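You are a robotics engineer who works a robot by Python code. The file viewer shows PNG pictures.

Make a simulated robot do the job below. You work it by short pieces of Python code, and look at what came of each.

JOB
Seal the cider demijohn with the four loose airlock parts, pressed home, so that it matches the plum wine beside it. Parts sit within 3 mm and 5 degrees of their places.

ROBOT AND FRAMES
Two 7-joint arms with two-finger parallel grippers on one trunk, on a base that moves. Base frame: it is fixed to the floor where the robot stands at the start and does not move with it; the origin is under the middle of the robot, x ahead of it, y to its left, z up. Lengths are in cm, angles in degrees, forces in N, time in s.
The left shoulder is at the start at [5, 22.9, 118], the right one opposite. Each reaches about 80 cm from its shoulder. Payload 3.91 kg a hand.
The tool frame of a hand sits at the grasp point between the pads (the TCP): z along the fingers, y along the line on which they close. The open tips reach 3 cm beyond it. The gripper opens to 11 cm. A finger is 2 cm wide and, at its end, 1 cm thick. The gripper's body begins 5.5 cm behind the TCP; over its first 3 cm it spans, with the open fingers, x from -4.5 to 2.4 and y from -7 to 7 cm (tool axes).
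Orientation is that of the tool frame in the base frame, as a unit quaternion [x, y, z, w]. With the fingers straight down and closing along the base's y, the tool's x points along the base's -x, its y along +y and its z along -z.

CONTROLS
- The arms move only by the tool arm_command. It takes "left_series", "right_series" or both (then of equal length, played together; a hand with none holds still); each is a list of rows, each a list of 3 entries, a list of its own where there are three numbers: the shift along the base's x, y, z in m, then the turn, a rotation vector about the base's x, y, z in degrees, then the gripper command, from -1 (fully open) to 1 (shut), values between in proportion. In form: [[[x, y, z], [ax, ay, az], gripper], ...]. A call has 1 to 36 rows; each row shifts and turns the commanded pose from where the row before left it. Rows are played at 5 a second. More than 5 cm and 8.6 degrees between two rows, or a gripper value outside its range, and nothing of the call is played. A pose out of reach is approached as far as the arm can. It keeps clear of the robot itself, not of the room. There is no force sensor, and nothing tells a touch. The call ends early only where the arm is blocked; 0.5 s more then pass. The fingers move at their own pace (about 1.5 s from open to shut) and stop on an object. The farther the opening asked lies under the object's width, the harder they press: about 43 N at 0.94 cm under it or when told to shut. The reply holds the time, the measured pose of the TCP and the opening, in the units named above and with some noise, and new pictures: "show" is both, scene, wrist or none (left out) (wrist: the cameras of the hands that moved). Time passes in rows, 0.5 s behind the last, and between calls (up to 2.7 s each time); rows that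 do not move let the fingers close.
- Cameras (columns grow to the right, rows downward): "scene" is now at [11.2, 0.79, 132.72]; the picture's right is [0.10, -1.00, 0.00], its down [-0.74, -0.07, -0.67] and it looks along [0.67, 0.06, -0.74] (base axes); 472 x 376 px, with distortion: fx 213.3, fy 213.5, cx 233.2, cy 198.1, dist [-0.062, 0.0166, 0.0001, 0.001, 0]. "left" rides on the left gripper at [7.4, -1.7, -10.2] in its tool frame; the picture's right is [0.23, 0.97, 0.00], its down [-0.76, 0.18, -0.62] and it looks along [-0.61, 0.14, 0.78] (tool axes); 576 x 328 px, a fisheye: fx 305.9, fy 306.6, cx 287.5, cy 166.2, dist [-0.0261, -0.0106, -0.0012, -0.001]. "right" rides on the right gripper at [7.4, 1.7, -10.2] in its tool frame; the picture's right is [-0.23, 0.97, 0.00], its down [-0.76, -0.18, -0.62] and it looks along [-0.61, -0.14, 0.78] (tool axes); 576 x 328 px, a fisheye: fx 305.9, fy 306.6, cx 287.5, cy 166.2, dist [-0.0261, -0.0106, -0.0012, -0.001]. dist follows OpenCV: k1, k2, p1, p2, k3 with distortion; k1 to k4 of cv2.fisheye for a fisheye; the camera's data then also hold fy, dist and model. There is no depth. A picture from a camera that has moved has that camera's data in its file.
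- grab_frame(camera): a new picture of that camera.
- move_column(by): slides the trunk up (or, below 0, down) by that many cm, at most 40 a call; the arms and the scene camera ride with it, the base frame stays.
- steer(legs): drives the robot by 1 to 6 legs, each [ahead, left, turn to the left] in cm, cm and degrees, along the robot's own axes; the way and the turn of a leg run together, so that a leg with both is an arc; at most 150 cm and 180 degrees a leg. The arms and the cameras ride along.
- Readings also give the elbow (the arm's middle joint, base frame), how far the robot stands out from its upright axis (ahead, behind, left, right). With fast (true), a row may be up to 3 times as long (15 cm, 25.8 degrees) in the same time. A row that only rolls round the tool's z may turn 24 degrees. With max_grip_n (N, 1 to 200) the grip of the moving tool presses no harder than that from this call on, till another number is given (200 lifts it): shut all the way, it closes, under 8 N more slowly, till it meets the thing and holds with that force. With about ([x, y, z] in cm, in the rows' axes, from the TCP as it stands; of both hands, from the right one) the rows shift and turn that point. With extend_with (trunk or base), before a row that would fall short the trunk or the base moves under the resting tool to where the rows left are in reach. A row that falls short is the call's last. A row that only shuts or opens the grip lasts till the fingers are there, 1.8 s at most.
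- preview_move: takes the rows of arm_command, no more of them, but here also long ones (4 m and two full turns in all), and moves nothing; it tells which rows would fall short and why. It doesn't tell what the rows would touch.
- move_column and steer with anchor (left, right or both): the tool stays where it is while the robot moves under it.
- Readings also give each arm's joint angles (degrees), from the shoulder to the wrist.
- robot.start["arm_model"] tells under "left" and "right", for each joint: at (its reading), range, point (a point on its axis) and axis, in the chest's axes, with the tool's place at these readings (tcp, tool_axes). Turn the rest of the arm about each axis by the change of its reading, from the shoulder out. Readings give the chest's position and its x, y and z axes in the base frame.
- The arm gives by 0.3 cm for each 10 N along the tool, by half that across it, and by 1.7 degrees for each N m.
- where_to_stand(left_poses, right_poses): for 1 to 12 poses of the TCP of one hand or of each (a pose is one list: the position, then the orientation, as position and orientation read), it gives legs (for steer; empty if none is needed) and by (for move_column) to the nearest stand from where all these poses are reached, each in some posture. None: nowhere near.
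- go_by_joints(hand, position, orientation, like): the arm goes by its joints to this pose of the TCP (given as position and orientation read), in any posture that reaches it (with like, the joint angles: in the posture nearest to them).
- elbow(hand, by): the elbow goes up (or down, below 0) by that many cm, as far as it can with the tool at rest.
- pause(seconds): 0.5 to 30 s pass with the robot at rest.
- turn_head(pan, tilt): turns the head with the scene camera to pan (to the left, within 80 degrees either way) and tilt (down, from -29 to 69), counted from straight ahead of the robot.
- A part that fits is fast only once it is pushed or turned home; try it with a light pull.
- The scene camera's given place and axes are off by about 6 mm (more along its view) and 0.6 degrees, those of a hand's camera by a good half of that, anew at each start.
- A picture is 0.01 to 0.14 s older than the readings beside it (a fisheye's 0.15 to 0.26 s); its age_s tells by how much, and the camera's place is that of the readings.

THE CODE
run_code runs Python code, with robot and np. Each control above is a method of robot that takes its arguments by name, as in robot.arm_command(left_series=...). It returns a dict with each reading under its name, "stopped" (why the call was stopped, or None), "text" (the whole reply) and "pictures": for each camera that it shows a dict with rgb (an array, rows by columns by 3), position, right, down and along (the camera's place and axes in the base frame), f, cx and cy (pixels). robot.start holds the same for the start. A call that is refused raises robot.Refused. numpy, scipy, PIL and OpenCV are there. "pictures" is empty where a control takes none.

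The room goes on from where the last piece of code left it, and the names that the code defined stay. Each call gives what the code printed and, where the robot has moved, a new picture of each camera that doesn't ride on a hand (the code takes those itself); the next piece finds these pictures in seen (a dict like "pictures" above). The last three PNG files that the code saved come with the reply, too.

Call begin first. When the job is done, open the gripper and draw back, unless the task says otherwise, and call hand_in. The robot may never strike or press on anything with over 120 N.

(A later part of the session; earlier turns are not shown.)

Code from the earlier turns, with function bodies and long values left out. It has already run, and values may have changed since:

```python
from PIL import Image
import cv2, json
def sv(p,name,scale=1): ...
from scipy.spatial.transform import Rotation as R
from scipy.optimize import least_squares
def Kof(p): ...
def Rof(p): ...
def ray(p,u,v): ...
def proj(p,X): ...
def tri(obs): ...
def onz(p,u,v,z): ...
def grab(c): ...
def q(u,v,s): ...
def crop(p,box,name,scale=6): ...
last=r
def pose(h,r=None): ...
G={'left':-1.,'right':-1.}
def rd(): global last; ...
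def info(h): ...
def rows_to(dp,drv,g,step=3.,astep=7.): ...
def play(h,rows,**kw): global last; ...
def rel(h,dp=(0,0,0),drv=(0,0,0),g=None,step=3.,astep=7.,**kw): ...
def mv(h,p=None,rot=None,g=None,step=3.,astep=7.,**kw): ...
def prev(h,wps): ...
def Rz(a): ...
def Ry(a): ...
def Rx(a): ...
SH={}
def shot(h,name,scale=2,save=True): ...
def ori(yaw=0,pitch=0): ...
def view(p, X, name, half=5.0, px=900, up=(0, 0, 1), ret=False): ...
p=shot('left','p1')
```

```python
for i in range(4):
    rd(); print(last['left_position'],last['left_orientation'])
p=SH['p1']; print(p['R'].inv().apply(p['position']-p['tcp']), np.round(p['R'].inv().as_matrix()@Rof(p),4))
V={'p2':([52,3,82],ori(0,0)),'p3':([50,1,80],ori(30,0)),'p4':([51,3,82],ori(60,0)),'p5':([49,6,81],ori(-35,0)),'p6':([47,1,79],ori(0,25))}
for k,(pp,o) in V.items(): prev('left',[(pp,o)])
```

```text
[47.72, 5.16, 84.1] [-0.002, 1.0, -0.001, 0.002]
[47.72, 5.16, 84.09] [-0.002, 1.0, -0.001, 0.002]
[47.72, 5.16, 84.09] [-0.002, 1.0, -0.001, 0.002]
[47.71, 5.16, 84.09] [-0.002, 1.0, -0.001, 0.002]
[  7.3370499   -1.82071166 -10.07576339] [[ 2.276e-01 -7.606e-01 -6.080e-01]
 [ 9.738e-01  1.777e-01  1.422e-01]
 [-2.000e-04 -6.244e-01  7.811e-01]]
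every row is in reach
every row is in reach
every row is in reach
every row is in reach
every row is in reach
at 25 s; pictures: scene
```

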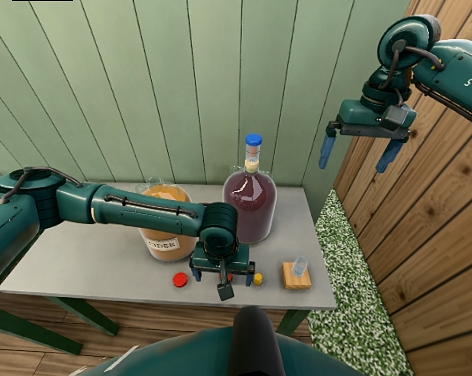

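```python
ims=[]
for k,(pp,o) in V.items():
    mv('left',pp,o); p=shot('left',k,save=False); info('left'); ims.append(p['rgb'])
for k,p in SH.items():
    print(k,np.round(p['R'].inv().apply(p['position']-p['tcp']),2), np.round((R.from_matrix(p['R'].inv().as_matrix()@Rof(p))).as_rotvec(degrees=True),2))
def mosaic(ims,name,cols=2,scale=1):
    ims=list(ims)
    while len(ims)%cols: ims.append(np.zeros_like(ims[0]))
    M=np.vstack([np.hstack(ims[i:i+cols]) for i in range(0,len(ims),cols)])
    im=Image.fromarray(M)
    if scale!=1: im=im.resize((int(im.width*scale),int(im.height*scale)),Image.LANCZOS)
    im.save(name)
mosaic(ims,'a.png',2,1.3)
```

```text
left [52.11  3.07 81.93] rv [-0.1  0.2 -0.2] open 11.01 J [70.9, 20.0, -98.0, 98.6, 70.0, -78.7, 81.4] stop None
left [50.05  1.2  80.05] rv [-0.1 -0.2 30.3] open 11.01 J [65.8, 17.4, -96.7, 98.7, 64.6, -80.4, 115.0] stop None
left [51.09  2.93 82.05] rv [ 0.   0.1 59.7] open 11.01 J [64.6, 21.0, -91.3, 100.9, 64.8, -84.4, 141.0] stop None
left [48.91  6.02 81.12] rv [  0.1  -0.2 -34.8] open 11.01 J [73.1, 25.6, -104.5, 107.6, 67.9, -74.7, 52.2] stop None
left [46.99  1.17 78.75] rv [ -0.1 -25.   -0.1] open 11.01 J [61.9, 16.5, -107.1, 113.0, 30.5, -86.3, 106.8] stop None
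n1 [  7.29  -1.72 -10.2 ] [-32.6  -25.88  73.8 ]
n2 [ 7.39 -1.56 -9.99] [-32.45 -25.7   73.72]
n3 [  7.54  -1.68 -10.07] [-32.5  -26.04  73.74]
m1 [  7.56  -1.75 -10.16] [-32.51 -25.76  73.81]
m2 [  7.4   -1.74 -10.03] [-32.53 -25.75  73.78]
m3 [  7.48  -1.83 -10.05] [-32.52 -25.82  73.8 ]
p1 [  7.34  -1.82 -10.08] [-32.59 -25.84  73.73]
p2 [  7.31  -1.81 -10.22] [-32.5  -25.82  73.72]
p3 [  7.31  -1.73 -10.15] [-32.57 -25.78  73.74]
p4 [  7.31  -1.7  -10.06] [-32.51 -25.75  73.78]
p5 [  7.33  -1.58 -10.08] [-32.48 -25.62  73.72]
p6 [  7.29  -1.87 -10.25] [-32.53 -25.74  73.65]
at 36 s; pictures: scene, a.png
```

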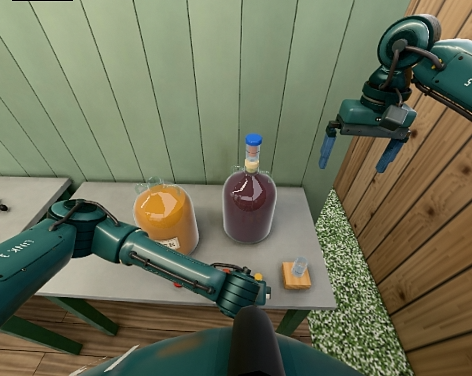

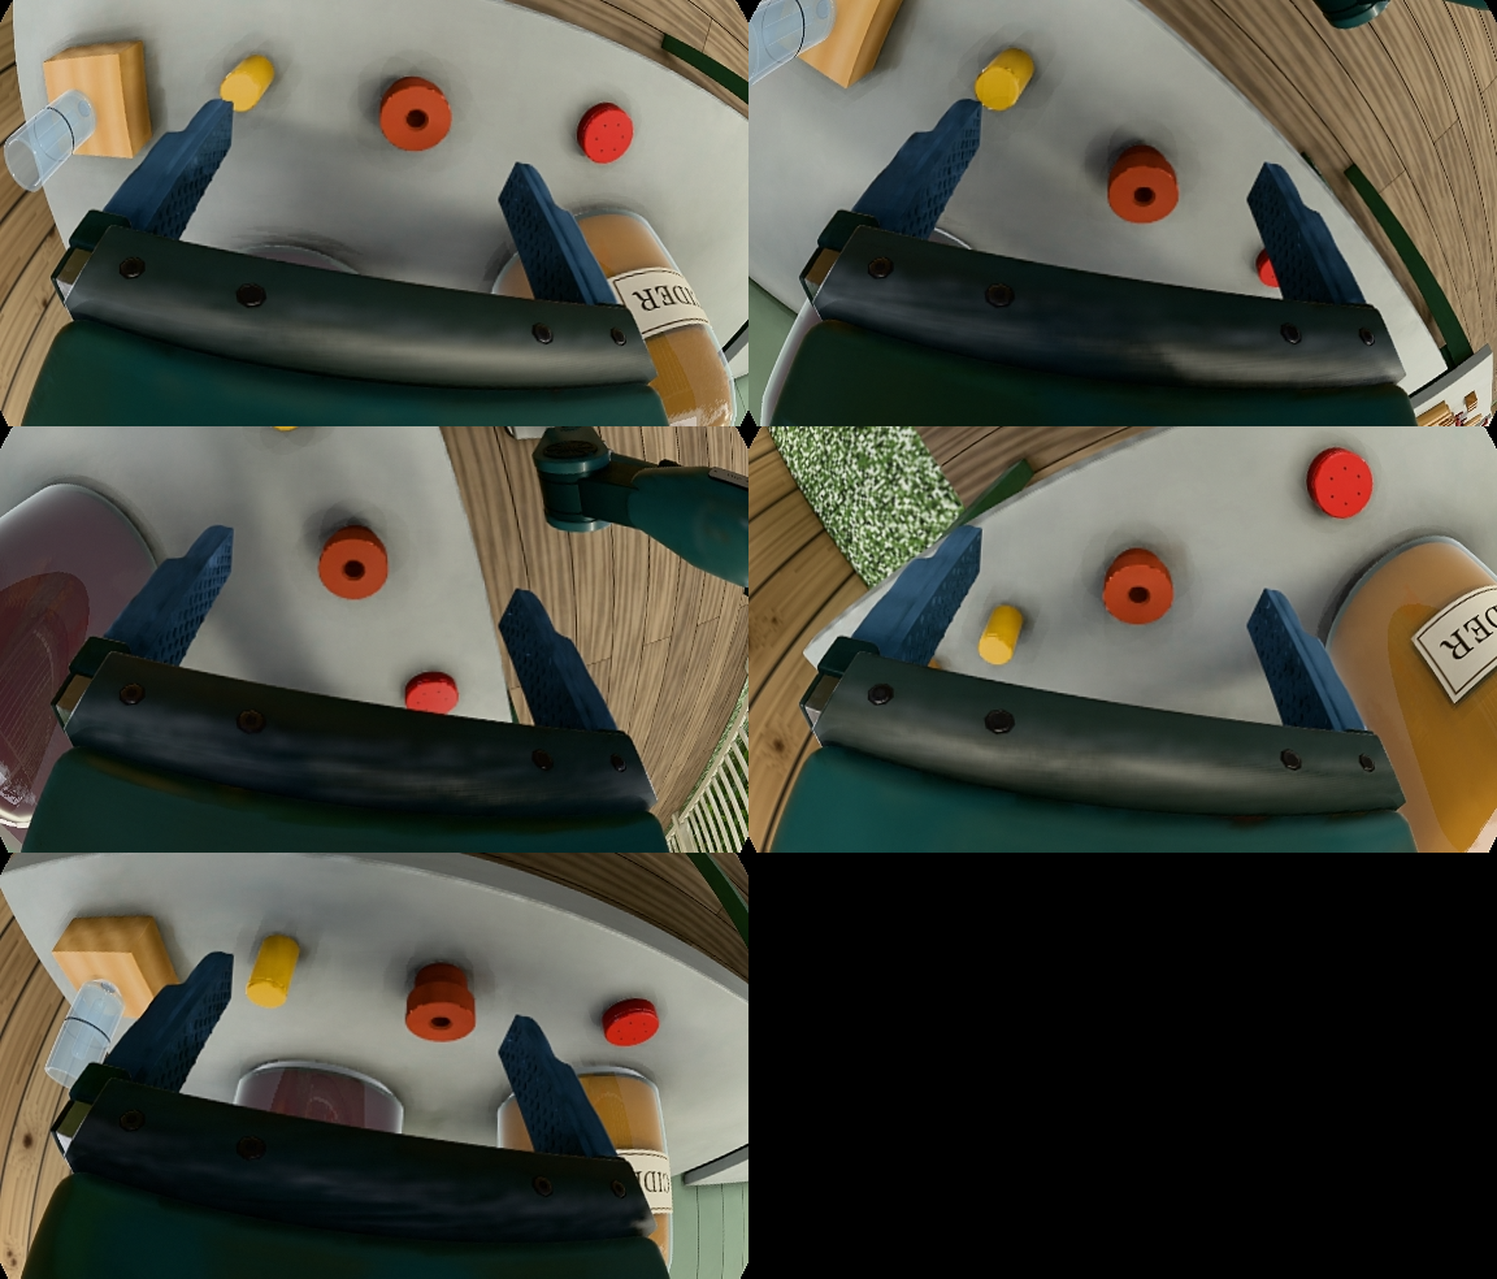

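```python
from skimage import measure
```

```text
Traceback (most recent call last):
  File "code15", line 2, in <module>
    from skimage import measure
ModuleNotFoundError: No module named 'skimage'
at 36 s; pictures: none, as the robot has not moved
```

```python
from scipy import ndimage as ndi
from scipy.spatial import ConvexHull
def satmap(rgb,kind):
    a=rgb.astype(np.float32)
    if kind=='red': return a[...,0]-np.maximum(a[...,1],a[...,2])
    if kind=='yellow': return np.minimum(a[...,0],a[...,1]+30)-a[...,2]
    if kind=='blue': return a[...,2]-a[...,0]
def edges(p,X,kind,rad=3.2,thr=45,needgrey=True):
    c=proj(p,X); H,W=p['rgb'].shape[:2]
    if not(0<=c[0]<W and 0<=c[1]<H): return np.zeros((0,2))
    s=satmap(p['rgb'],kind); m=s>thr
    lab,n=ndi.label(m); rp=rad*p['f']/np.linalg.norm(np.array(X)-p['position'])
    yy,xx=np.mgrid[:H,:W]; near=np.hypot(xx-c[0],yy-c[1])<rp*.5
    ids=lab[near&m]
    if len(ids)==0: return np.zeros((0,2))
    m=ndi.binary_fill_holes(lab==np.bincount(ids).argmax())
    cs=cv2.findContours(m.astype(np.uint8),cv2.RETR_EXTERNAL,cv2.CHAIN_APPROX_NONE)[0][0][:,0].astype(float)
    ms=ndi.gaussian_filter(m.astype(float),1.5); gy,gx=np.gradient(ms)
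    out=[]; t=np.linspace(-3,3,25); a=p['rgb'].astype(np.float32)
    for x,y in cs:
        if x<4 or y<4 or x>W-5 or y>H-5 or np.hypot(x-c[0],y-c[1])>rp: continue
        nrm=-np.array([gx[int(y),int(x)],gy[int(y),int(x)]]); nrm/=np.linalg.norm(nrm)+1e-9
        xs,ys=x+t*nrm[0],y+t*nrm[1]
        pr=ndi.map_coordinates(s,[ys,xs],order=1)
        bg=a[int(round(ys[-1])),int(round(xs[-1]))]
        if needgrey and (bg.min()<55 or bg[2]-bg[0]>15 or bg.max()-bg.min()>30): continue
        lv=(pr[:4].mean()+pr[-4:].mean())/2
        k=np.where((pr[:-1]>=lv)&(pr[1:]<lv))[0]
        if len(k)==0: continue
        k=k[0]; tt=t[k]+(pr[k]-lv)/(pr[k]-pr[k+1])*(t[1]-t[0])
        out.append([x+tt*nrm[0],y+tt*nrm[1]])
    return np.array(out).reshape(-1,2)
TH=np.linspace(0,2*np.pi,48,endpoint=False)
def circ(c,r,dz=0,Rm=None):
    P_=np.c_[r*np.cos(TH),r*np.sin(TH),np.full(len(TH),dz,float)]
    if Rm is not None: P_=Rm.apply(P_)
    return P_+np.array(c,float)
def sdist(p,c,parts,E,Rm=None):
    D=[]
    for part in parts:
        uv=proj(p,np.vstack([circ(c,r,dz,Rm) for r,dz in part])); eq=ConvexHull(uv).equations
        D.append((E@eq[:,:2].T+eq[:,2]).max(1))
    return np.min(D,0)
NOM={'left':(np.array([7.38,-1.73,-10.12]),R.from_rotvec([-32.53,-25.79,73.75],degrees=True))}
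def corr(p,x,src='cam'):
    o=dict(p)
    if src=='cam': Rc=R.from_matrix(Rof(p)); pc=np.array(p['position'],float)
    else: Rc=p['R']*NOM[p['cam']][1]; pc=p['tcp']+p['R'].apply(NOM[p['cam']][0])
    o['position']=pc+Rc.apply(x[:3]); M=(Rc*R.from_rotvec(x[3:6],degrees=True)).as_matrix()
    o['right'],o['down'],o['along']=M.T; return o
ini={'bung':([52.7,5.5,73],'red'),'float':([53,-4,72.5],'yellow'),'cap':([50.2,18.8,71],'red')}
ED={}
for k in ['p1','p2','p3','p4','p5','p6']:
    for n,(X,kind) in ini.items():
        E=edges(SH[k],X,kind,3.6)
        if len(E)>30: ED[k,n]=E
print({k:len(v) for k,v in ED.items()})
def model(x):
    zt=x[6]
    return {'bung':([x[7],x[8],zt],[[(x[13],x[14]),(x[13],x[14]-1.4)],[(1.5,x[14]-1.4),(1.5,.5),(1.3,0)]]),
     'float':([x[9],x[10],zt],[[(x[15],0),(x[15],x[16])]]),'cap':([x[11],x[12],zt],[[(x[17],0),(x[17],x[18])]])}
def res(x,src,det=False):
    M=model(x); o={}
    for (k,n),E in ED.items(): o[k,n]=sdist(corr(SH[k],x,src),*M[n],E)
    if det: return o
    return np.concatenate(list(o.values())+[x[:3]/.3*3,x[3:6]/.35*3])
x0=np.r_[np.zeros(6),70,52.7,5.5,53,-4,50.2,18.8,1.93,3.1,1.1,3.55,2.15,1.25]
for src in ['cam','tcp']:
    s=least_squares(res,x0,args=(src,),loss='soft_l1',f_scale=.5,diff_step=None,x_scale=.1)
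    print(src,np.round(s.x,2),np.sqrt(np.mean(s.fun**2)))
    print({k:round(float(np.sqrt(np.mean(v**2))),2) for k,v in res(s.x,src,True).items()})
    if src=='cam': xc=s.x
    else: xt=s.x
```

```text
{('p1', 'bung'): 112, ('p1', 'cap'): 80, ('p2', 'bung'): 144, ('p2', 'float'): 101, ('p2', 'cap'): 123, ('p3', 'bung'): 112, ('p3', 'float'): 117, ('p4', 'bung'): 115, ('p4', 'cap'): 74, ('p5', 'bung'): 156, ('p5', 'float'): 108, ('p5', 'cap'): 141, ('p6', 'bung'): 112, ('p6', 'float'): 143, ('p6', 'cap'): 99}
cam [-1.400e-01  5.000e-02  5.000e-02 -4.400e-01  2.300e-01  3.000e-01
  6.987e+01  5.305e+01  5.420e+00  5.322e+01 -4.000e+00  5.128e+01
  1.911e+01  1.880e+00  3.150e+00  1.100e+00  3.370e+00  2.050e+00
  1.150e+00] 0.5918284865761366
{('p1', 'bung'): 1.15, ('p1', 'cap'): 0.75, ('p2', 'bung'): 0.39, ('p2', 'float'): 0.32, ('p2', 'cap'): 0.48, ('p3', 'bung'): 0.56, ('p3', 'float'): 0.54, ('p4', 'bung'): 0.36, ('p4', 'cap'): 0.58, ('p5', 'bung'): 0.7, ('p5', 'float'): 0.49, ('p5', 'cap'): 0.52, ('p6', 'bung'): 0.31, ('p6', 'float'): 0.63, ('p6', 'cap'): 0.35}
tcp [-0.17  0.14  0.68  0.39  0.52 -0.45 69.65 52.96  5.41 53.23 -3.82 51.08
 18.84  1.84  3.07  1.07  3.37  2.06  0.95] 0.6248924264053003
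{('p1', 'bung'): 0.39, ('p1', 'cap'): 0.44, ('p2', 'bung'): 0.69, ('p2', 'float'): 0.47, ('p2', 'cap'): 0.68, ('p3', 'bung'): 0.4, ('p3', 'float'): 0.35, ('p4', 'bung'): 0.76, ('p4', 'cap'): 0.47, ('p5', 'bung'): 0.8, ('p5', 'float'): 0.69, ('p5', 'cap'): 0.52, ('p6', 'bung'): 0.49, ('p6', 'float'): 0.35, ('p6', 'cap'): 0.75}
at 36 s; pictures: none, as the robot has not moved
```

```python
def corr(p,x,src='avg'):
    o=dict(p)
    Rc=R.from_matrix(Rof(p)); pc=np.array(p['position'],float)
    if src!='cam':
        Rt=p['R']*NOM[p['cam']][1]; pt=p['tcp']+p['R'].apply(NOM[p['cam']][0])
        w=1 if src=='tcp' else .5
        pc=pc+(pt-pc)*w; Rc=R.from_rotvec((Rt*Rc.inv()).as_rotvec()*w)*Rc
    o['position']=pc+Rc.apply(x[:3]); M=(Rc*R.from_rotvec(x[3:6],degrees=True)).as_matrix()
    o['right'],o['down'],o['along']=M.T; return o
s=least_squares(res,x0,args=('avg',),loss='soft_l1',f_scale=.5,x_scale=.1); xa=s.x
np.set_printoptions(suppress=True,precision=3,linewidth=150)
print(xa,np.sqrt(np.mean(s.fun**2))); print({k:round(float(np.sqrt(np.mean(v**2))),2) for k,v in res(s.x,'avg',True).items()})
CAL={'left':xa[:6].copy()}
def C(k): 
    p=SH[k] if isinstance(k,str) else k
    return corr(p,CAL[p['cam']]) if p['cam'] in CAL else p
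def plane(p,c,half=3.5,px=560,rings=(),name=None):
    # top view rectified to the horizontal plane through c: x up, y to the left
    a=(np.arange(px)-(px-1)/2)/(px/2)*half; A,B=np.meshgrid(a,a)
    Pt=np.stack([c[0]-B,c[1]-A,np.full_like(A,c[2])],-1)
    uv=proj(p,Pt.reshape(-1,3)).reshape(px,px,2).astype(np.float32)
    im=cv2.remap(p['rgb'],uv[...,0],uv[...,1],cv2.INTER_CUBIC)
    for r_ in rings:
        for t in np.linspace(0,2*np.pi,36,endpoint=False):
            cv2.circle(im,(int(round(px/2+r_*np.cos(t)*px/2/half)),int(round(px/2+r_*np.sin(t)*px/2/half))),1,(0,0,255),-1)
    return im
NK=np.array([64.5,24.7,96.6])
mosaic([plane(C(k),NK,rings=(1.5,2.1)) for k in ('n1','n2','n3')],'a.png',3)
```

```text
[-0.188  0.073  0.397 -0.06   0.465 -0.038 69.754 53.006  5.41  53.222 -3.898 51.183 18.961  1.86   3.11   1.082  3.361  2.049  1.06 ] 0.4241085794475361
{('p1', 'bung'): 0.47, ('p1', 'cap'): 0.19, ('p2', 'bung'): 0.52, ('p2', 'float'): 0.31, ('p2', 'cap'): 0.57, ('p3', 'bung'): 0.39, ('p3', 'float'): 0.24, ('p4', 'bung'): 0.38, ('p4', 'cap'): 0.51, ('p5', 'bung'): 0.44, ('p5', 'float'): 0.21, ('p5', 'cap'): 0.5, ('p6', 'bung'): 0.36, ('p6', 'float'): 0.24, ('p6', 'cap'): 0.32}
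at 36 s; pictures: a.png
```

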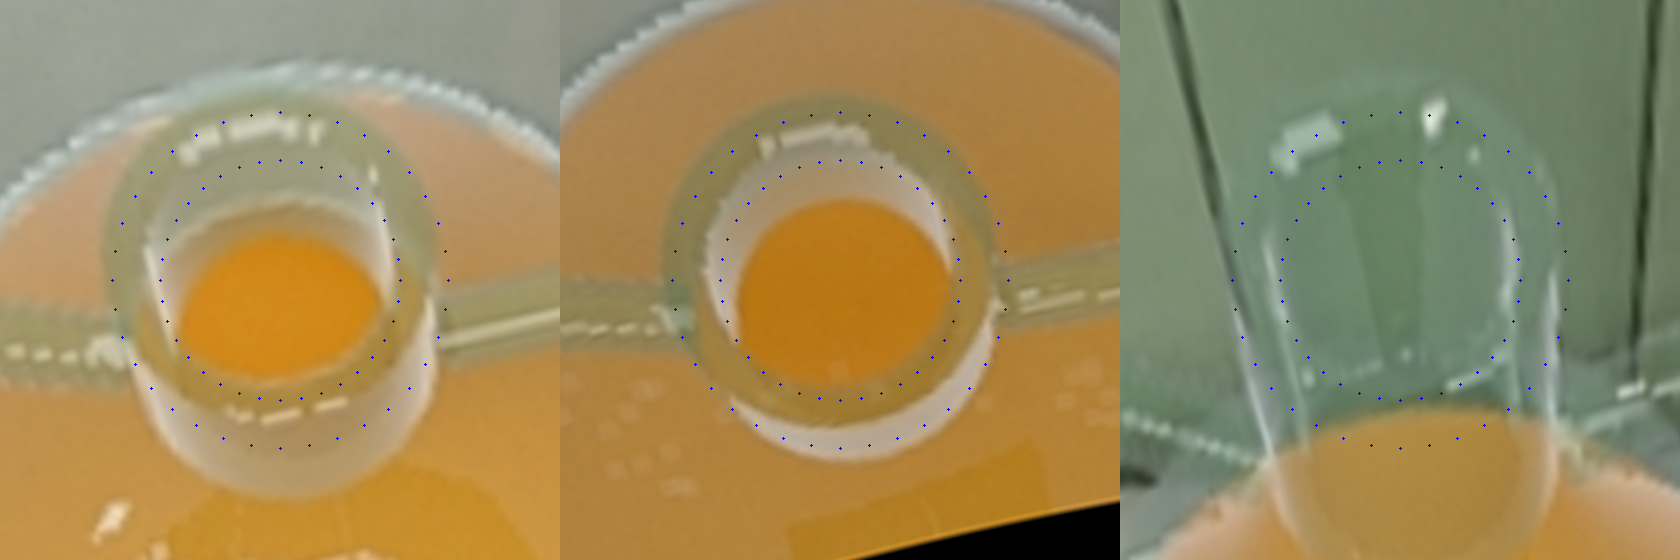

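```python
NK=np.array([64.66,24.82,96.8]); ZT=69.78
BU=np.array([53.0,5.41,72.87])
def gof(w): return 1-2*w/11.0
mv('left',[50,4,83],ori(0,0)); mv('left',[53,5.41,79],ori(0,0),g=gof(6)); info('left')
p=shot('left','g1',save=False); info('left')
def toolcam(p):
    # the same picture, with the camera given in the tool frame
    h=p['cam']; x=CAL[h]; o=dict(p); o['position']=NOM[h][0]+NOM[h][1].apply(x[:3])
    o['right'],o['down'],o['along']=(NOM[h][1]*R.from_rotvec(x[3:6],degrees=True)).as_matrix().T; return o
def overlay(p,pts,name,box=None,scale=4):
    im=Image.fromarray(p['rgb']); box=box or (0,0,im.width,im.height)
    im=np.array(im.crop(box).resize(((box[2]-box[0])*scale,(box[3]-box[1])*scale),Image.BICUBIC))
    for uv in np.atleast_2d(proj(p,pts)):
        cv2.circle(im,(int(round((uv[0]-box[0]+.5)*scale-.5)),int(round((uv[1]-box[1]+.5)*scale-.5))),2,(0,255,0),-1)
    if name: Image.fromarray(im).save(name)
    return im
w=last['left_opening']/2
pts=[[x,s*w,z] for x in(-1,1) for s in(-1,1) for z in(3,2,1,0,-1,-2)]+[[0,s*w,3] for s in(-1,1)]
overlay(toolcam(p),pts,'a.png',(130,20,450,240),4)
```

```text
left [52.99  5.35 78.84] rv [ 0.1 -0.2  0.1] open 6.02 J [65.2, 22.9, -96.5, 95.6, 64.8, -77.0, 76.9] stop None
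left [52.97  5.35 78.88] rv [ 0.2 -0.2  0.1] open 6.05 J [65.3, 23.0, -96.5, 95.8, 64.8, -77.0, 77.0] stop None
at 39 s; pictures: scene, a.png
```

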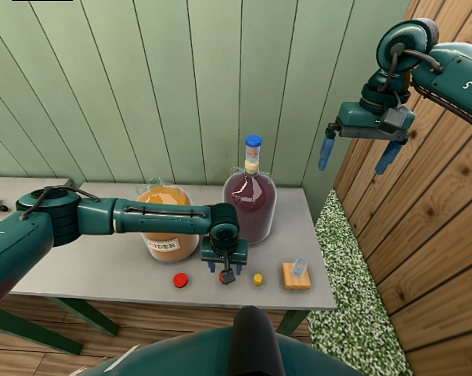

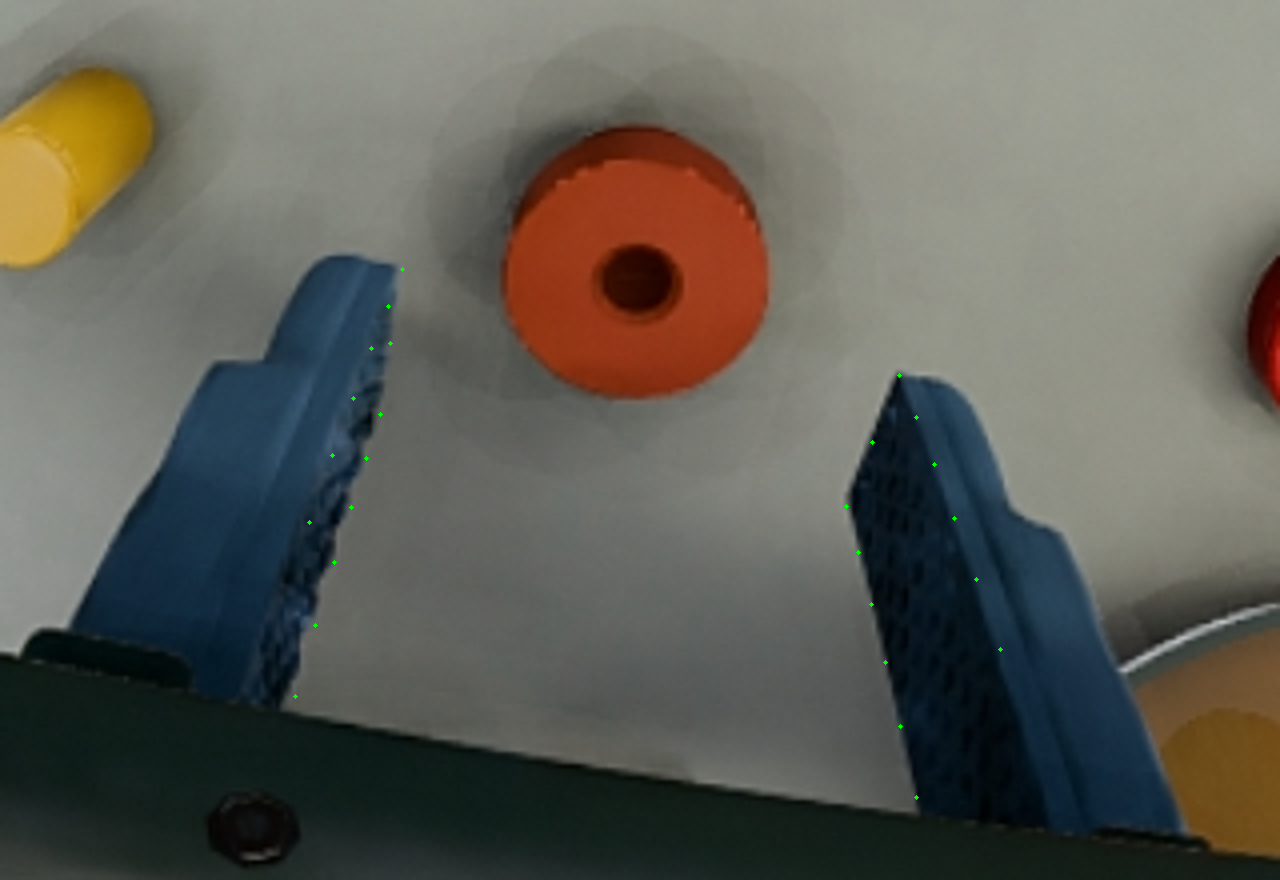

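```python
BUNG=[[(1.87,0),(1.87,-1.4)],[(1.5,-1.4),(1.5,-2.6),(1.3,-3.1)]]   # from the top
FLIP=Ry(180)
def fit_tool(p,parts,kind,c0,fixz=None,rad=3.6,mid=1.,needgrey=True,tilt=False,thr=45):
    t=toolcam(p); E=edges(t,np.array(c0)+[0,0,mid],kind,rad,needgrey=needgrey,thr=thr)
    def f(x):
        c=[x[0],x[1],x[2] if fixz is None else fixz]
        Rm=R.from_rotvec([x[3],x[4],0],degrees=True)*FLIP if tilt else FLIP
        return np.r_[sdist(t,c,parts,E,Rm),1e-3*(x-np.r_[c0,0,0])]
    s=least_squares(f,np.r_[c0,0,0],loss='soft_l1',f_scale=.5,x_scale=.1)
    x=s.x.copy()
    if fixz is not None: x[2]=fixz
    return x,round(float(np.sqrt(np.mean(s.fun**2))),2),len(E)
print(fit_tool(p,BUNG,'red',[0,0,6]),fit_tool(p,BUNG,'red',[0,0,6],fixz=p['tcp'][2]-BU[2]))
mv('left',[53,5.41,74.7],ori(0,0),step=1.5); p=shot('left','g2',save=False); info('left')
print(fit_tool(p,BUNG,'red',[0,0,1.8]),fit_tool(p,BUNG,'red',[0,0,1.8],fixz=p['tcp'][2]-BU[2]))
overlay(toolcam(p),np.vstack([circ([0,0,1.83],1.87),pts]),'a.png',(130,20,450,240),4)
```

```text
(array([ 0.077, -0.005,  5.964,  0.   ,  0.   ]), 0.38, 180) (array([0.056, 0.002, 6.01 , 0.   , 0.   ]), 0.39, 180)
left [53.24  5.49 74.85] rv [ 0.1  0.  -0.1] open 6.05 J [61.3, 21.2, -97.8, 89.5, 62.2, -73.0, 74.2] stop None
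(array([ 0.25 , -0.112,  1.802,  0.   ,  0.   ]), 0.29, 162) (array([ 0.134, -0.056,  1.98 ,  0.   ,  0.   ]), 0.55, 162)
at 41 s; pictures: scene, a.png
```

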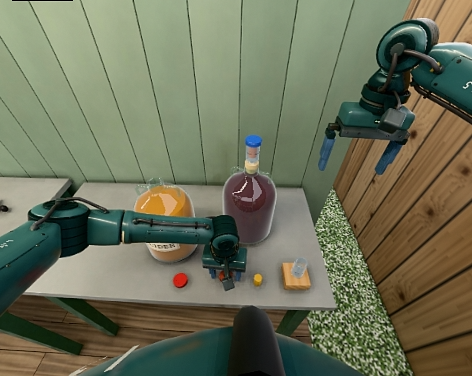

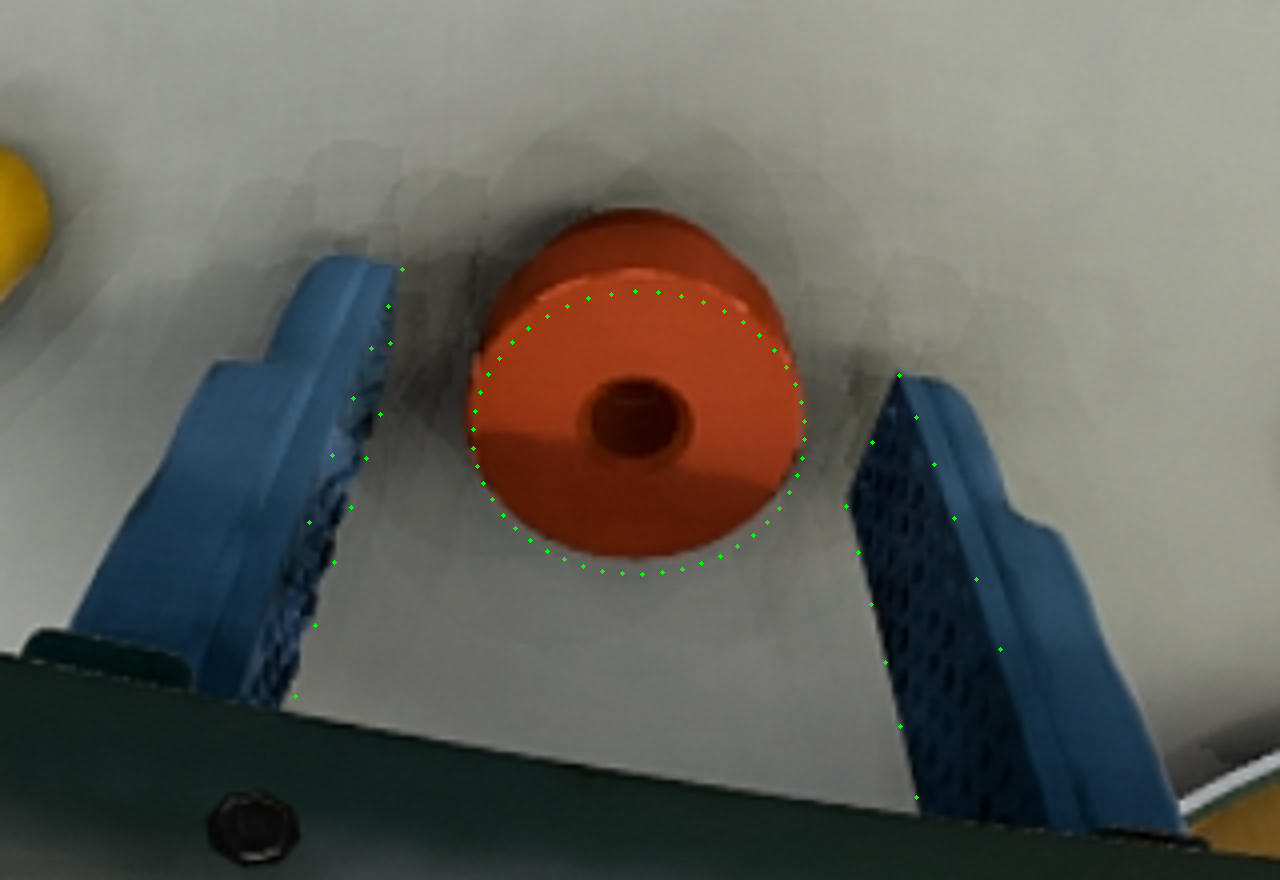

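```python
rel('left',[-0.2,-0.09,0]); p=shot('left','g3',save=False); info('left')
print(fit_tool(p,BUNG,'red',[0,0,1.8]))
def grip(h,g,**kw):
    G[h]=g; play(h,[[[0,0,0],[0,0,0],float(g)]],**kw); rd(); info(h)
grip('left',1,max_grip_n=40)
p=shot('left','g4',save=False); print(fit_tool(p,BUNG,'red',[0,0,1.8]))
rel('left',[0,0,8],step=2); p=shot('left','g5',save=False); info('left'); print(fit_tool(p,BUNG,'red',[0,0,1.8]),fit_tool(p,BUNG,'red',[0,0,1.8],tilt=True))
overlay(toolcam(p),circ([0,0,1.83],1.87),'a.png',(130,20,450,240),4)
```

```text
left [52.98  5.4  74.68] rv [ 0.1  0.  -0.1] open 6.05 J [61.2, 21.2, -97.8, 90.0, 62.1, -73.1, 74.6] stop None
(array([ 0.036, -0.093,  1.809,  0.   ,  0.   ]), 0.28, 166)
left [52.98  5.4  74.68] rv [ 0.1  0.  -0.1] open 3.71 J [61.2, 21.2, -97.8, 90.0, 62.1, -73.1, 74.6] stop None
(array([ 0.037, -0.057,  1.818,  0.   ,  0.   ]), 0.34, 98)
left [53.03  5.28 82.66] rv [ 0.   0.  -0.1] open 3.71 J [68.0, 24.0, -93.5, 99.5, 67.9, -81.4, 77.6] stop None
(array([ 0.061, -0.058,  1.789,  0.   ,  0.   ]), 0.58, 117) (array([-0.104,  0.013,  1.875,  1.087,  3.965]), 0.23, 117)
at 46 s; pictures: scene, a.png
```

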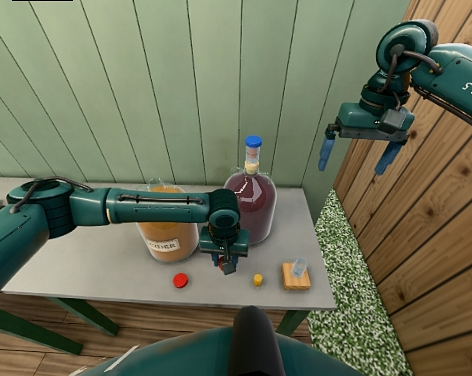

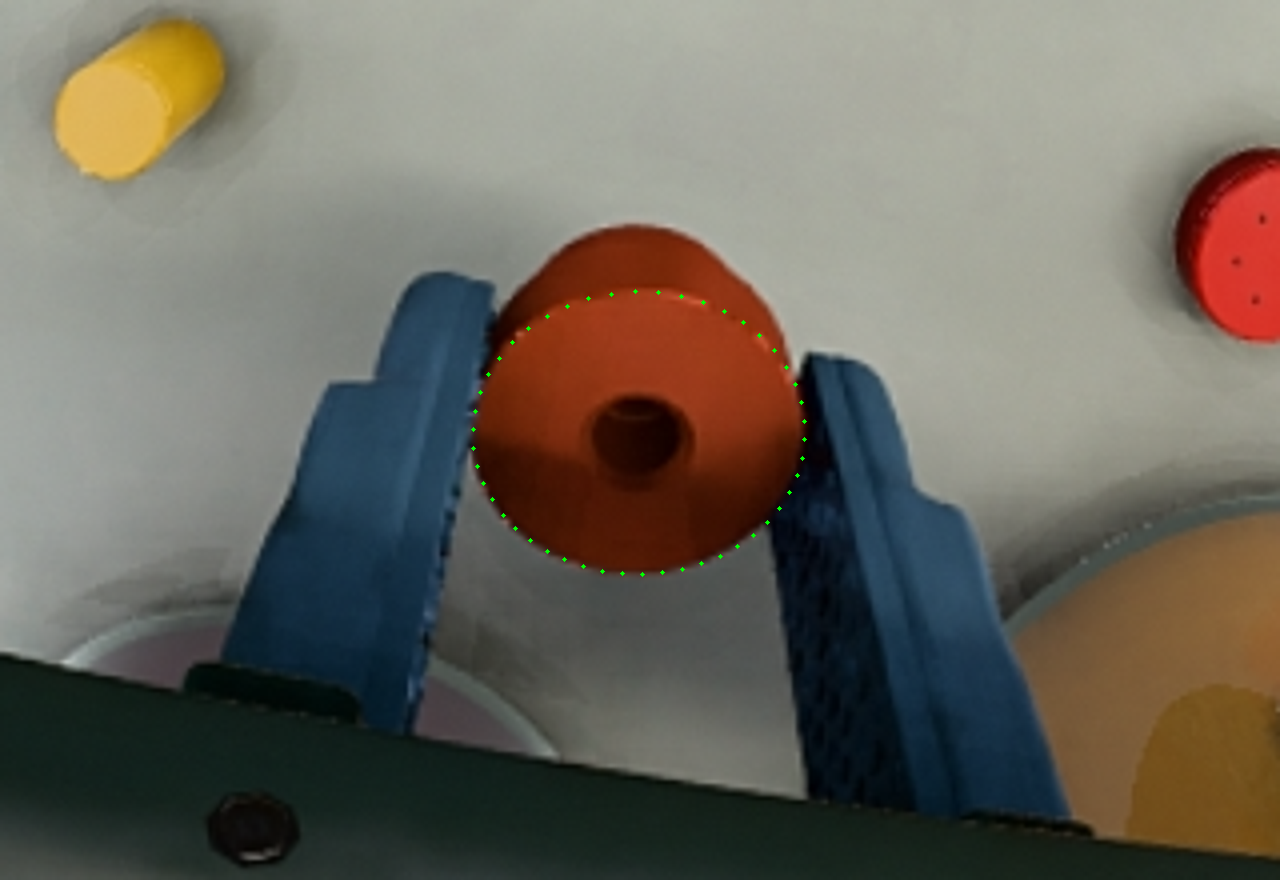

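```python
mv('left',[50,6,107],ori(0,0)); mv('left',[64.66,24.82,107],ori(0,0)); info('left')
mv('left',[64.66,24.82,104],ori(0,0),step=2); p=shot('left','h1'); info('left')
prev('right',[([56,-12,110],ori(20,10)),([56,0,107],ori(60,45)),([60,11,102.5],ori(75,60))])
```

```text
left [ 64.75  24.75 107.11] rv [ 0.   0.  -0.1] open 3.55 J [90.8, 43.5, -77.0, 85.8, 89.6, -103.7, 42.0] stop None
left [ 64.56  24.92 104.16] rv [ 0.   0.  -0.1] open 3.55 J [87.5, 44.6, -77.7, 87.7, 87.8, -100.5, 42.4] stop None
every row is in reach
at 51 s; pictures: scene, h1.png
```

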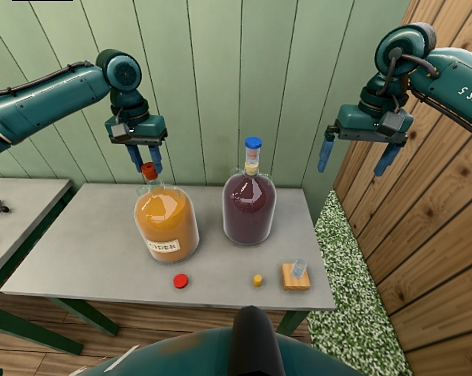

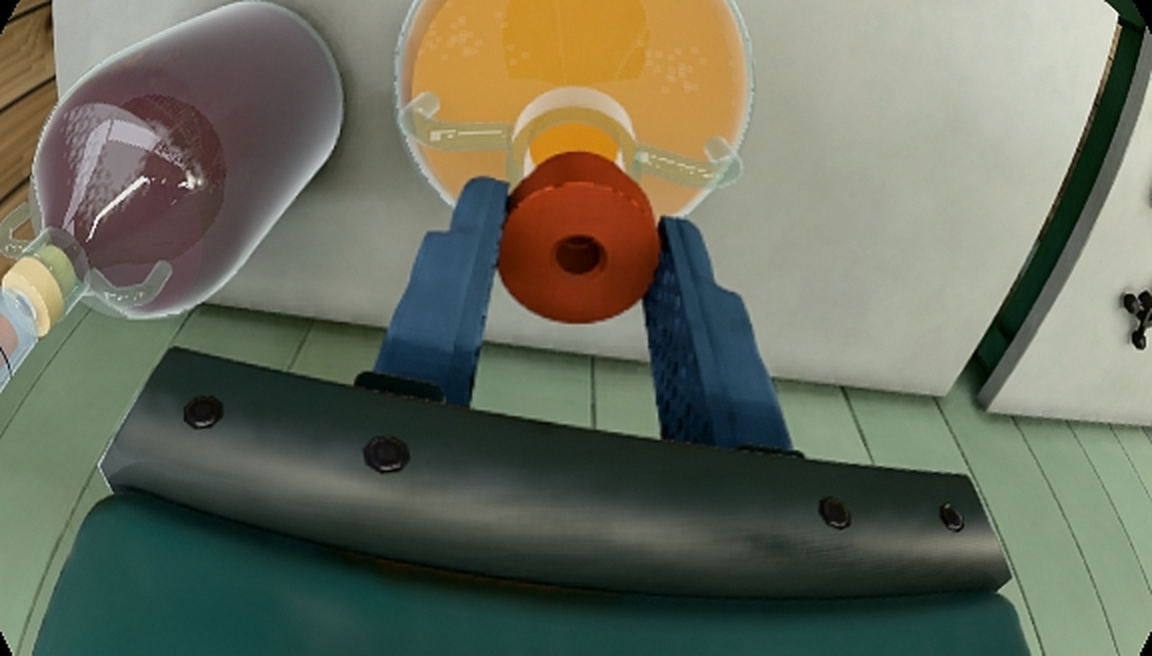

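```python
mv('right',[56,-12,110],ori(20,10)); mv('right',[56,0,107],ori(60,45)); info('right')
mv('right',[60,11,102.5],ori(75,60),step=2); info('right'); print(last['right_elbow'])
p=shot('right','r1'); print(p['position'],p['R'].inv().apply(p['position']-p['tcp']), R.from_matrix(p['R'].inv().as_matrix()@Rof(p)).as_rotvec(degrees=True))
view(p,[64.66,24.82,99],'a.png',6)
```

```text
right [ 56.28  -0.13 107.  ] rv [ 23.7 -40.7  56.7] open 11.02 J [79.4, 38.5, -74.4, 121.6, -109.9, 60.1, -155.2] stop None
right [ 59.81  11.07 102.43] rv [ 38.9 -50.8  67.6] open 11.02 J [85.7, 23.5, -97.2, 100.4, -102.1, 22.4, -172.5] stop None
[47.37, -33.12, 116.53]
[ 54.96  -0.66 101.13] [  7.461   1.618 -10.205] [-27.327 -34.476  98.797]
at 57 s; pictures: scene, r1.png, a.png
```

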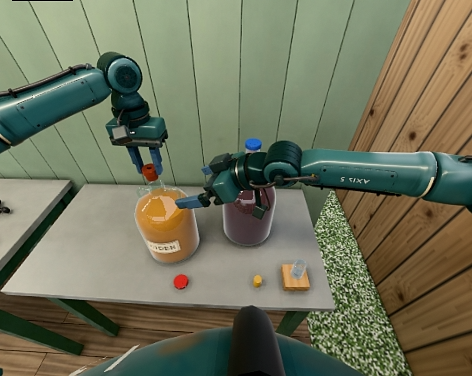

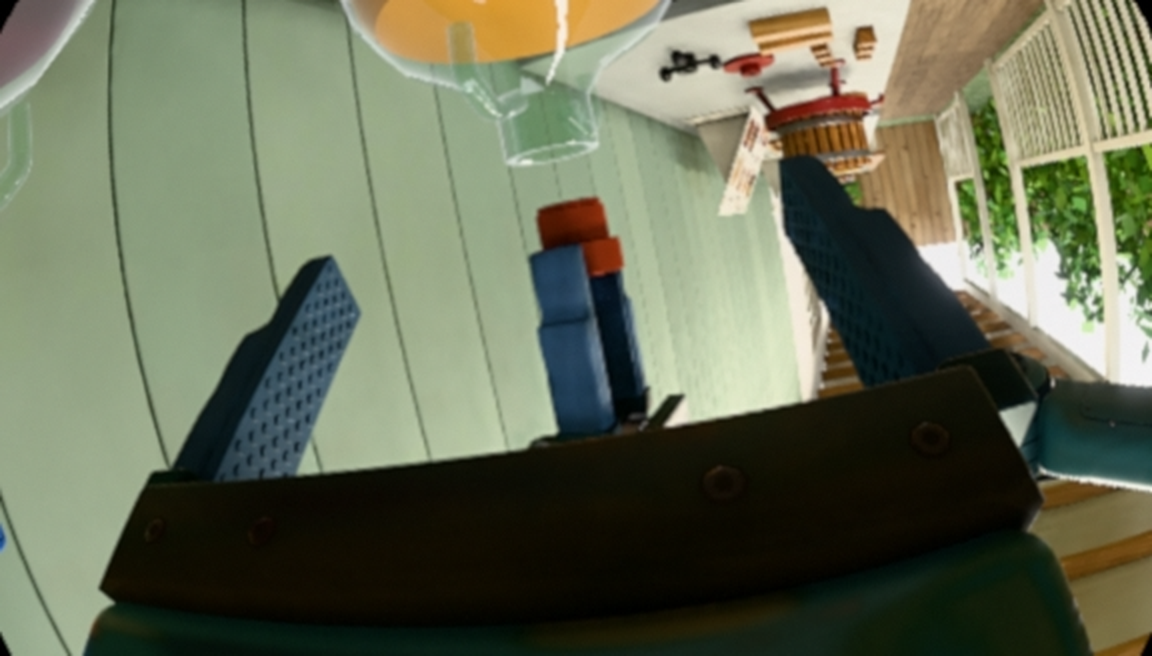

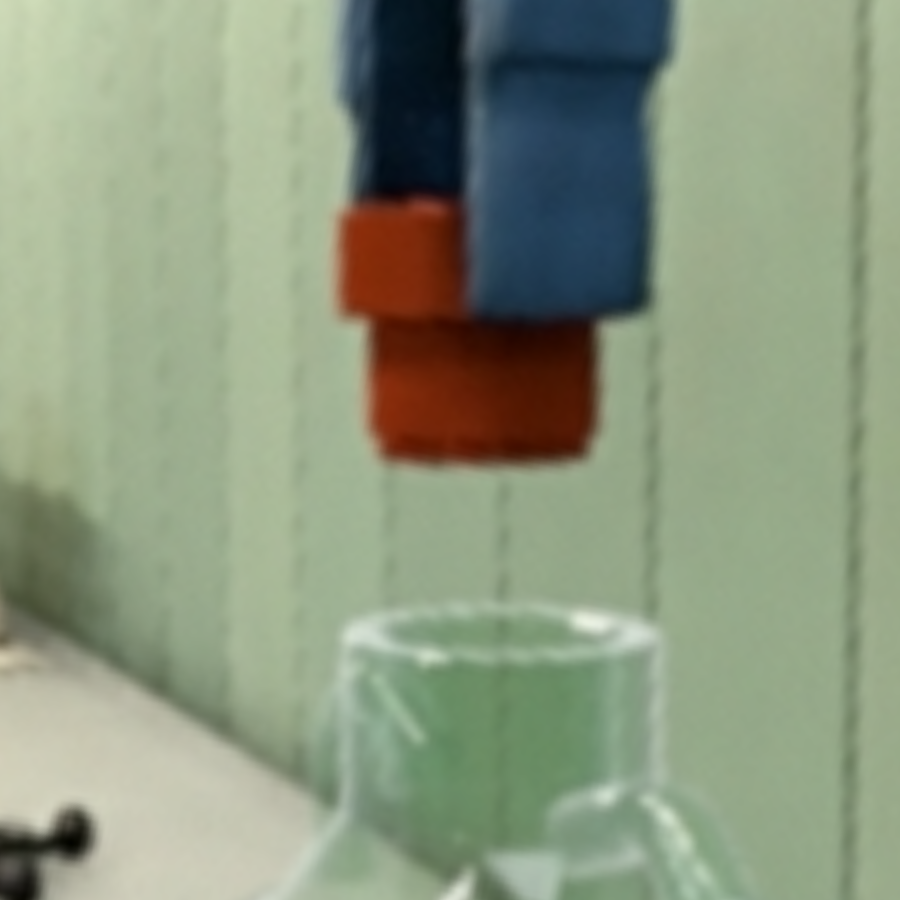

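```python
NOM['right']=(np.array([7.4,1.7,-10.15]),R.from_rotvec([-27.327,-34.476,98.797],degrees=True))
def upright(p):
    # camera in a frame at the TCP with the base's axes (hand pointing down, no yaw)
    t=toolcam(p); o=dict(t); F=Ry(180)
    o['position']=F.apply(t['position'])
    for k in('right','down','along'): o[k]=F.apply(t[k])
    return o
p=shot('left','h2',save=False); info('left')
print(fit_tool(p,BUNG,'red',[0,0,1.8],needgrey=False))
u=upright(p)
mosaic([plane(u,[0,0,NK[2]-p['tcp'][2]],rings=(1.5,2.1),px=700),plane(u,[0,0,-1.8],rings=(.5,1.87),px=700)],'a.png',2)
```

```text
left [ 64.57  24.92 104.17] rv [ 0.   0.  -0.1] open 3.55 J [87.7, 44.8, -78.8, 87.8, 88.0, -99.6, 42.4] stop None
(array([ 0.083, -0.043,  1.917,  0.   ,  0.   ]), 5.82, 259)
at 57 s; pictures: scene, a.png
```

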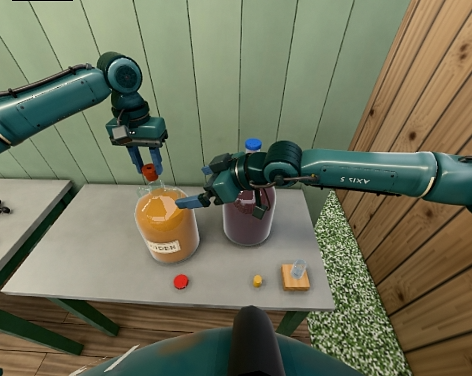

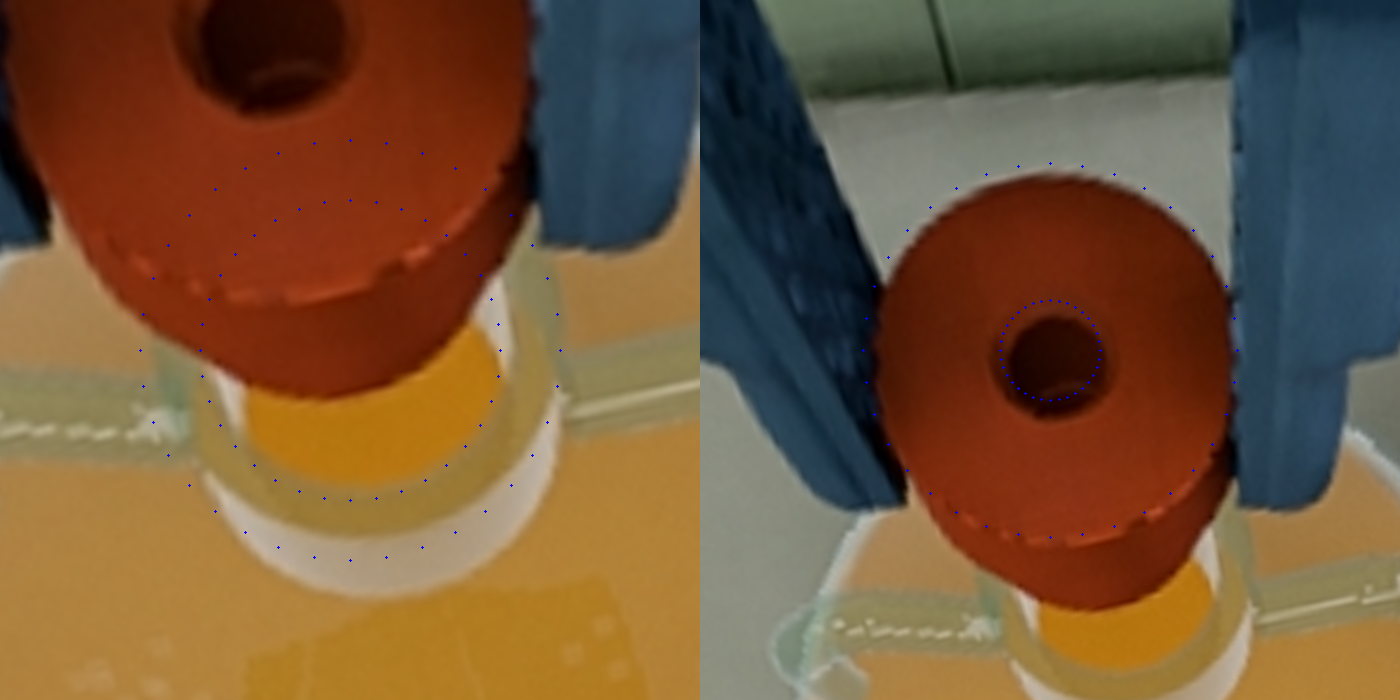

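```python
rel('left',[0.22,-0.07,-1.8],step=.6); p=shot('left','h3',save=False); info('left'); pr=shot('right','r2',save=False)
RV=SH['r1']  # fixed camera data for the resting right hand
def side(name=None,c=(64.72,24.82,98.5),half=4.5,px=700):
    pr=dict(RV); pr['rgb']=np.mean([grab('right')['rgb'].astype(float) for _ in range(3)],0).astype(np.uint8)
    return view(pr,c,name,half,px,ret=True)
mosaic([plane(upright(p),[0,0,NK[2]-p['tcp'][2]],rings=(1.5,2.1),px=700),side()],'a.png',2)
```

```text
left [ 64.81  24.82 102.15] rv [ 0.   0.  -0.1] open 3.55 J [85.7, 44.4, -79.3, 87.1, 86.5, -97.6, 42.0] stop None
at 60 s; pictures: scene, a.png
```

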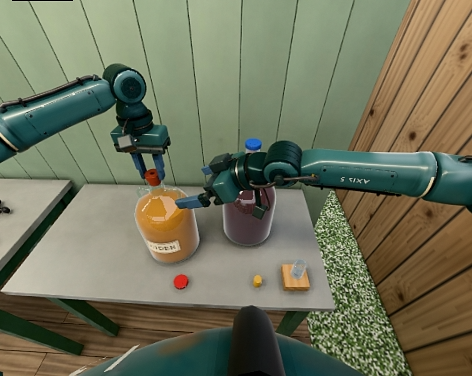

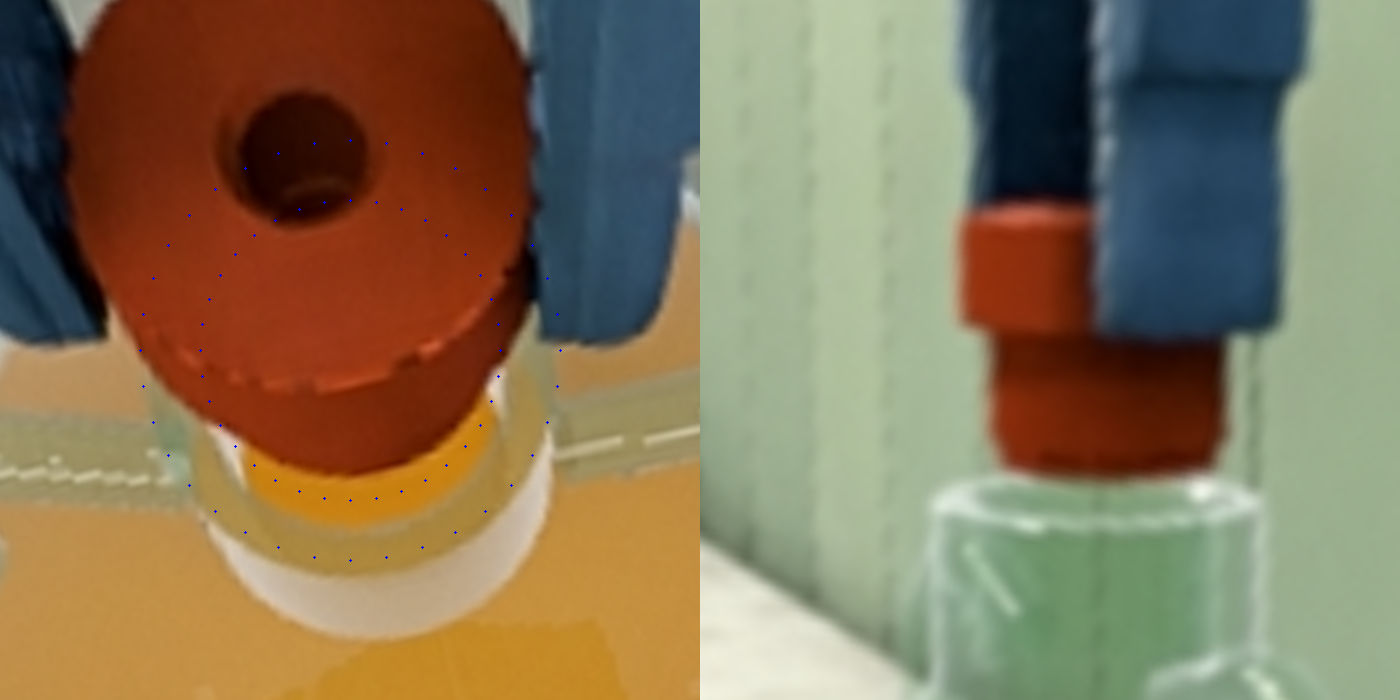

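```python
rel('left',[-0.12,0,-0.2],step=.3); p=shot('left','h3',save=False); info('left')
a=side()
rel('left',[0,0,-0.7],step=.2); p=shot('left','h4',save=False); info('left')
mosaic([a,side()],'a.png',2)
```

```text
left [ 64.86  24.77 102.09] rv [ 0.   0.  -0.1] open 3.55 J [85.6, 44.5, -79.3, 87.4, 86.5, -97.5, 42.1] stop None
left [ 64.82  24.78 101.33] rv [ 0.   0.  -0.1] open 3.55 J [84.8, 44.7, -79.5, 87.7, 86.0, -96.7, 42.2] stop None
at 62 s; pictures: scene, a.png
```

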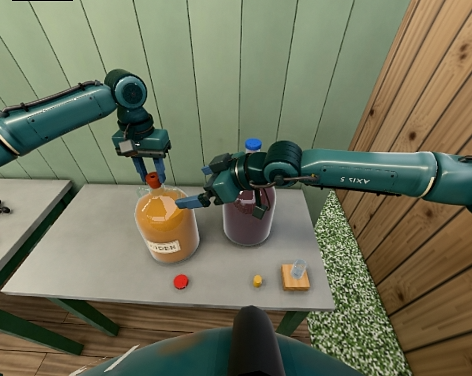

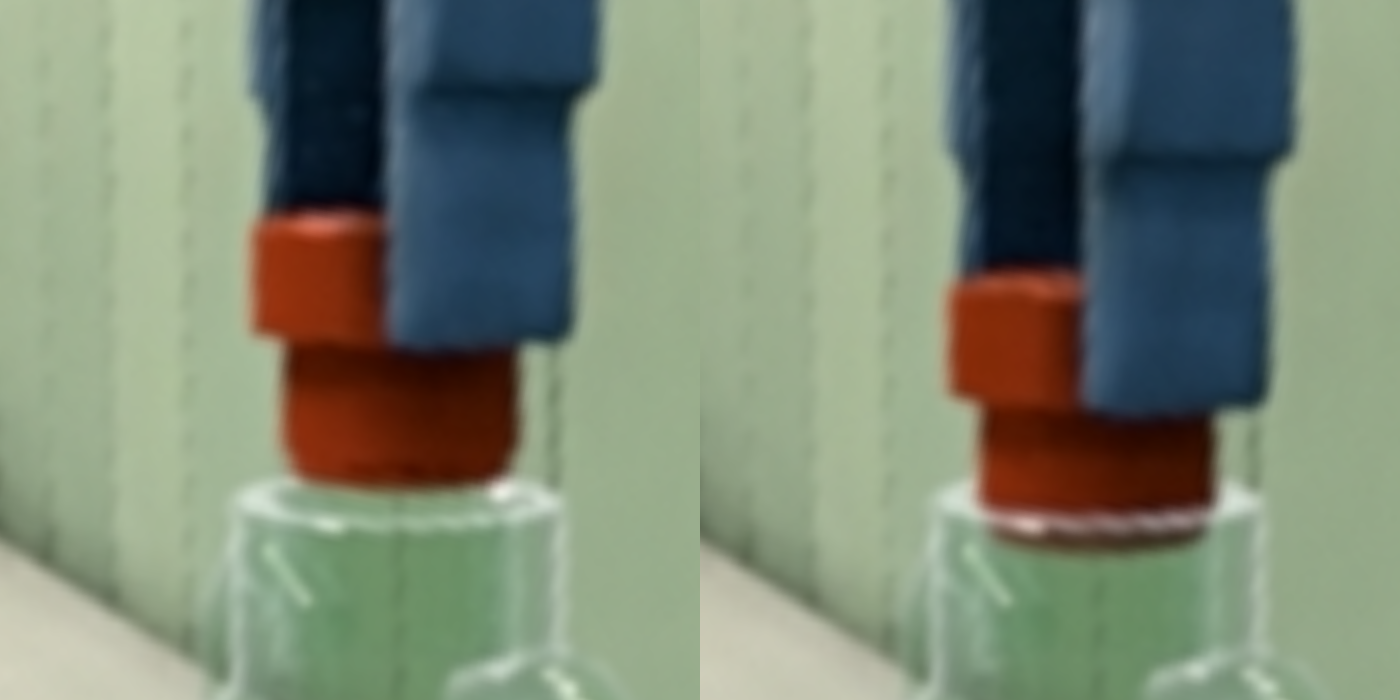

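```python
rel('left',[0,0,-0.7],step=.2); rd(); info('left'); a=side()
rel('left',[0,0,-0.7],step=.2); rd(); info('left')
mosaic([a,side()],'a.png',2)
```

```text
left [ 64.63  24.89 100.76] rv [ 0.   0.  -0.1] open 3.55 J [84.1, 44.8, -79.7, 87.8, 85.6, -96.1, 42.2] stop None
left [ 64.75  24.7  100.12] rv [ 0.1  0.  -0.1] open 3.55 J [83.4, 44.7, -79.9, 87.8, 85.0, -95.4, 42.2] stop None
at 65 s; pictures: scene, a.png
```

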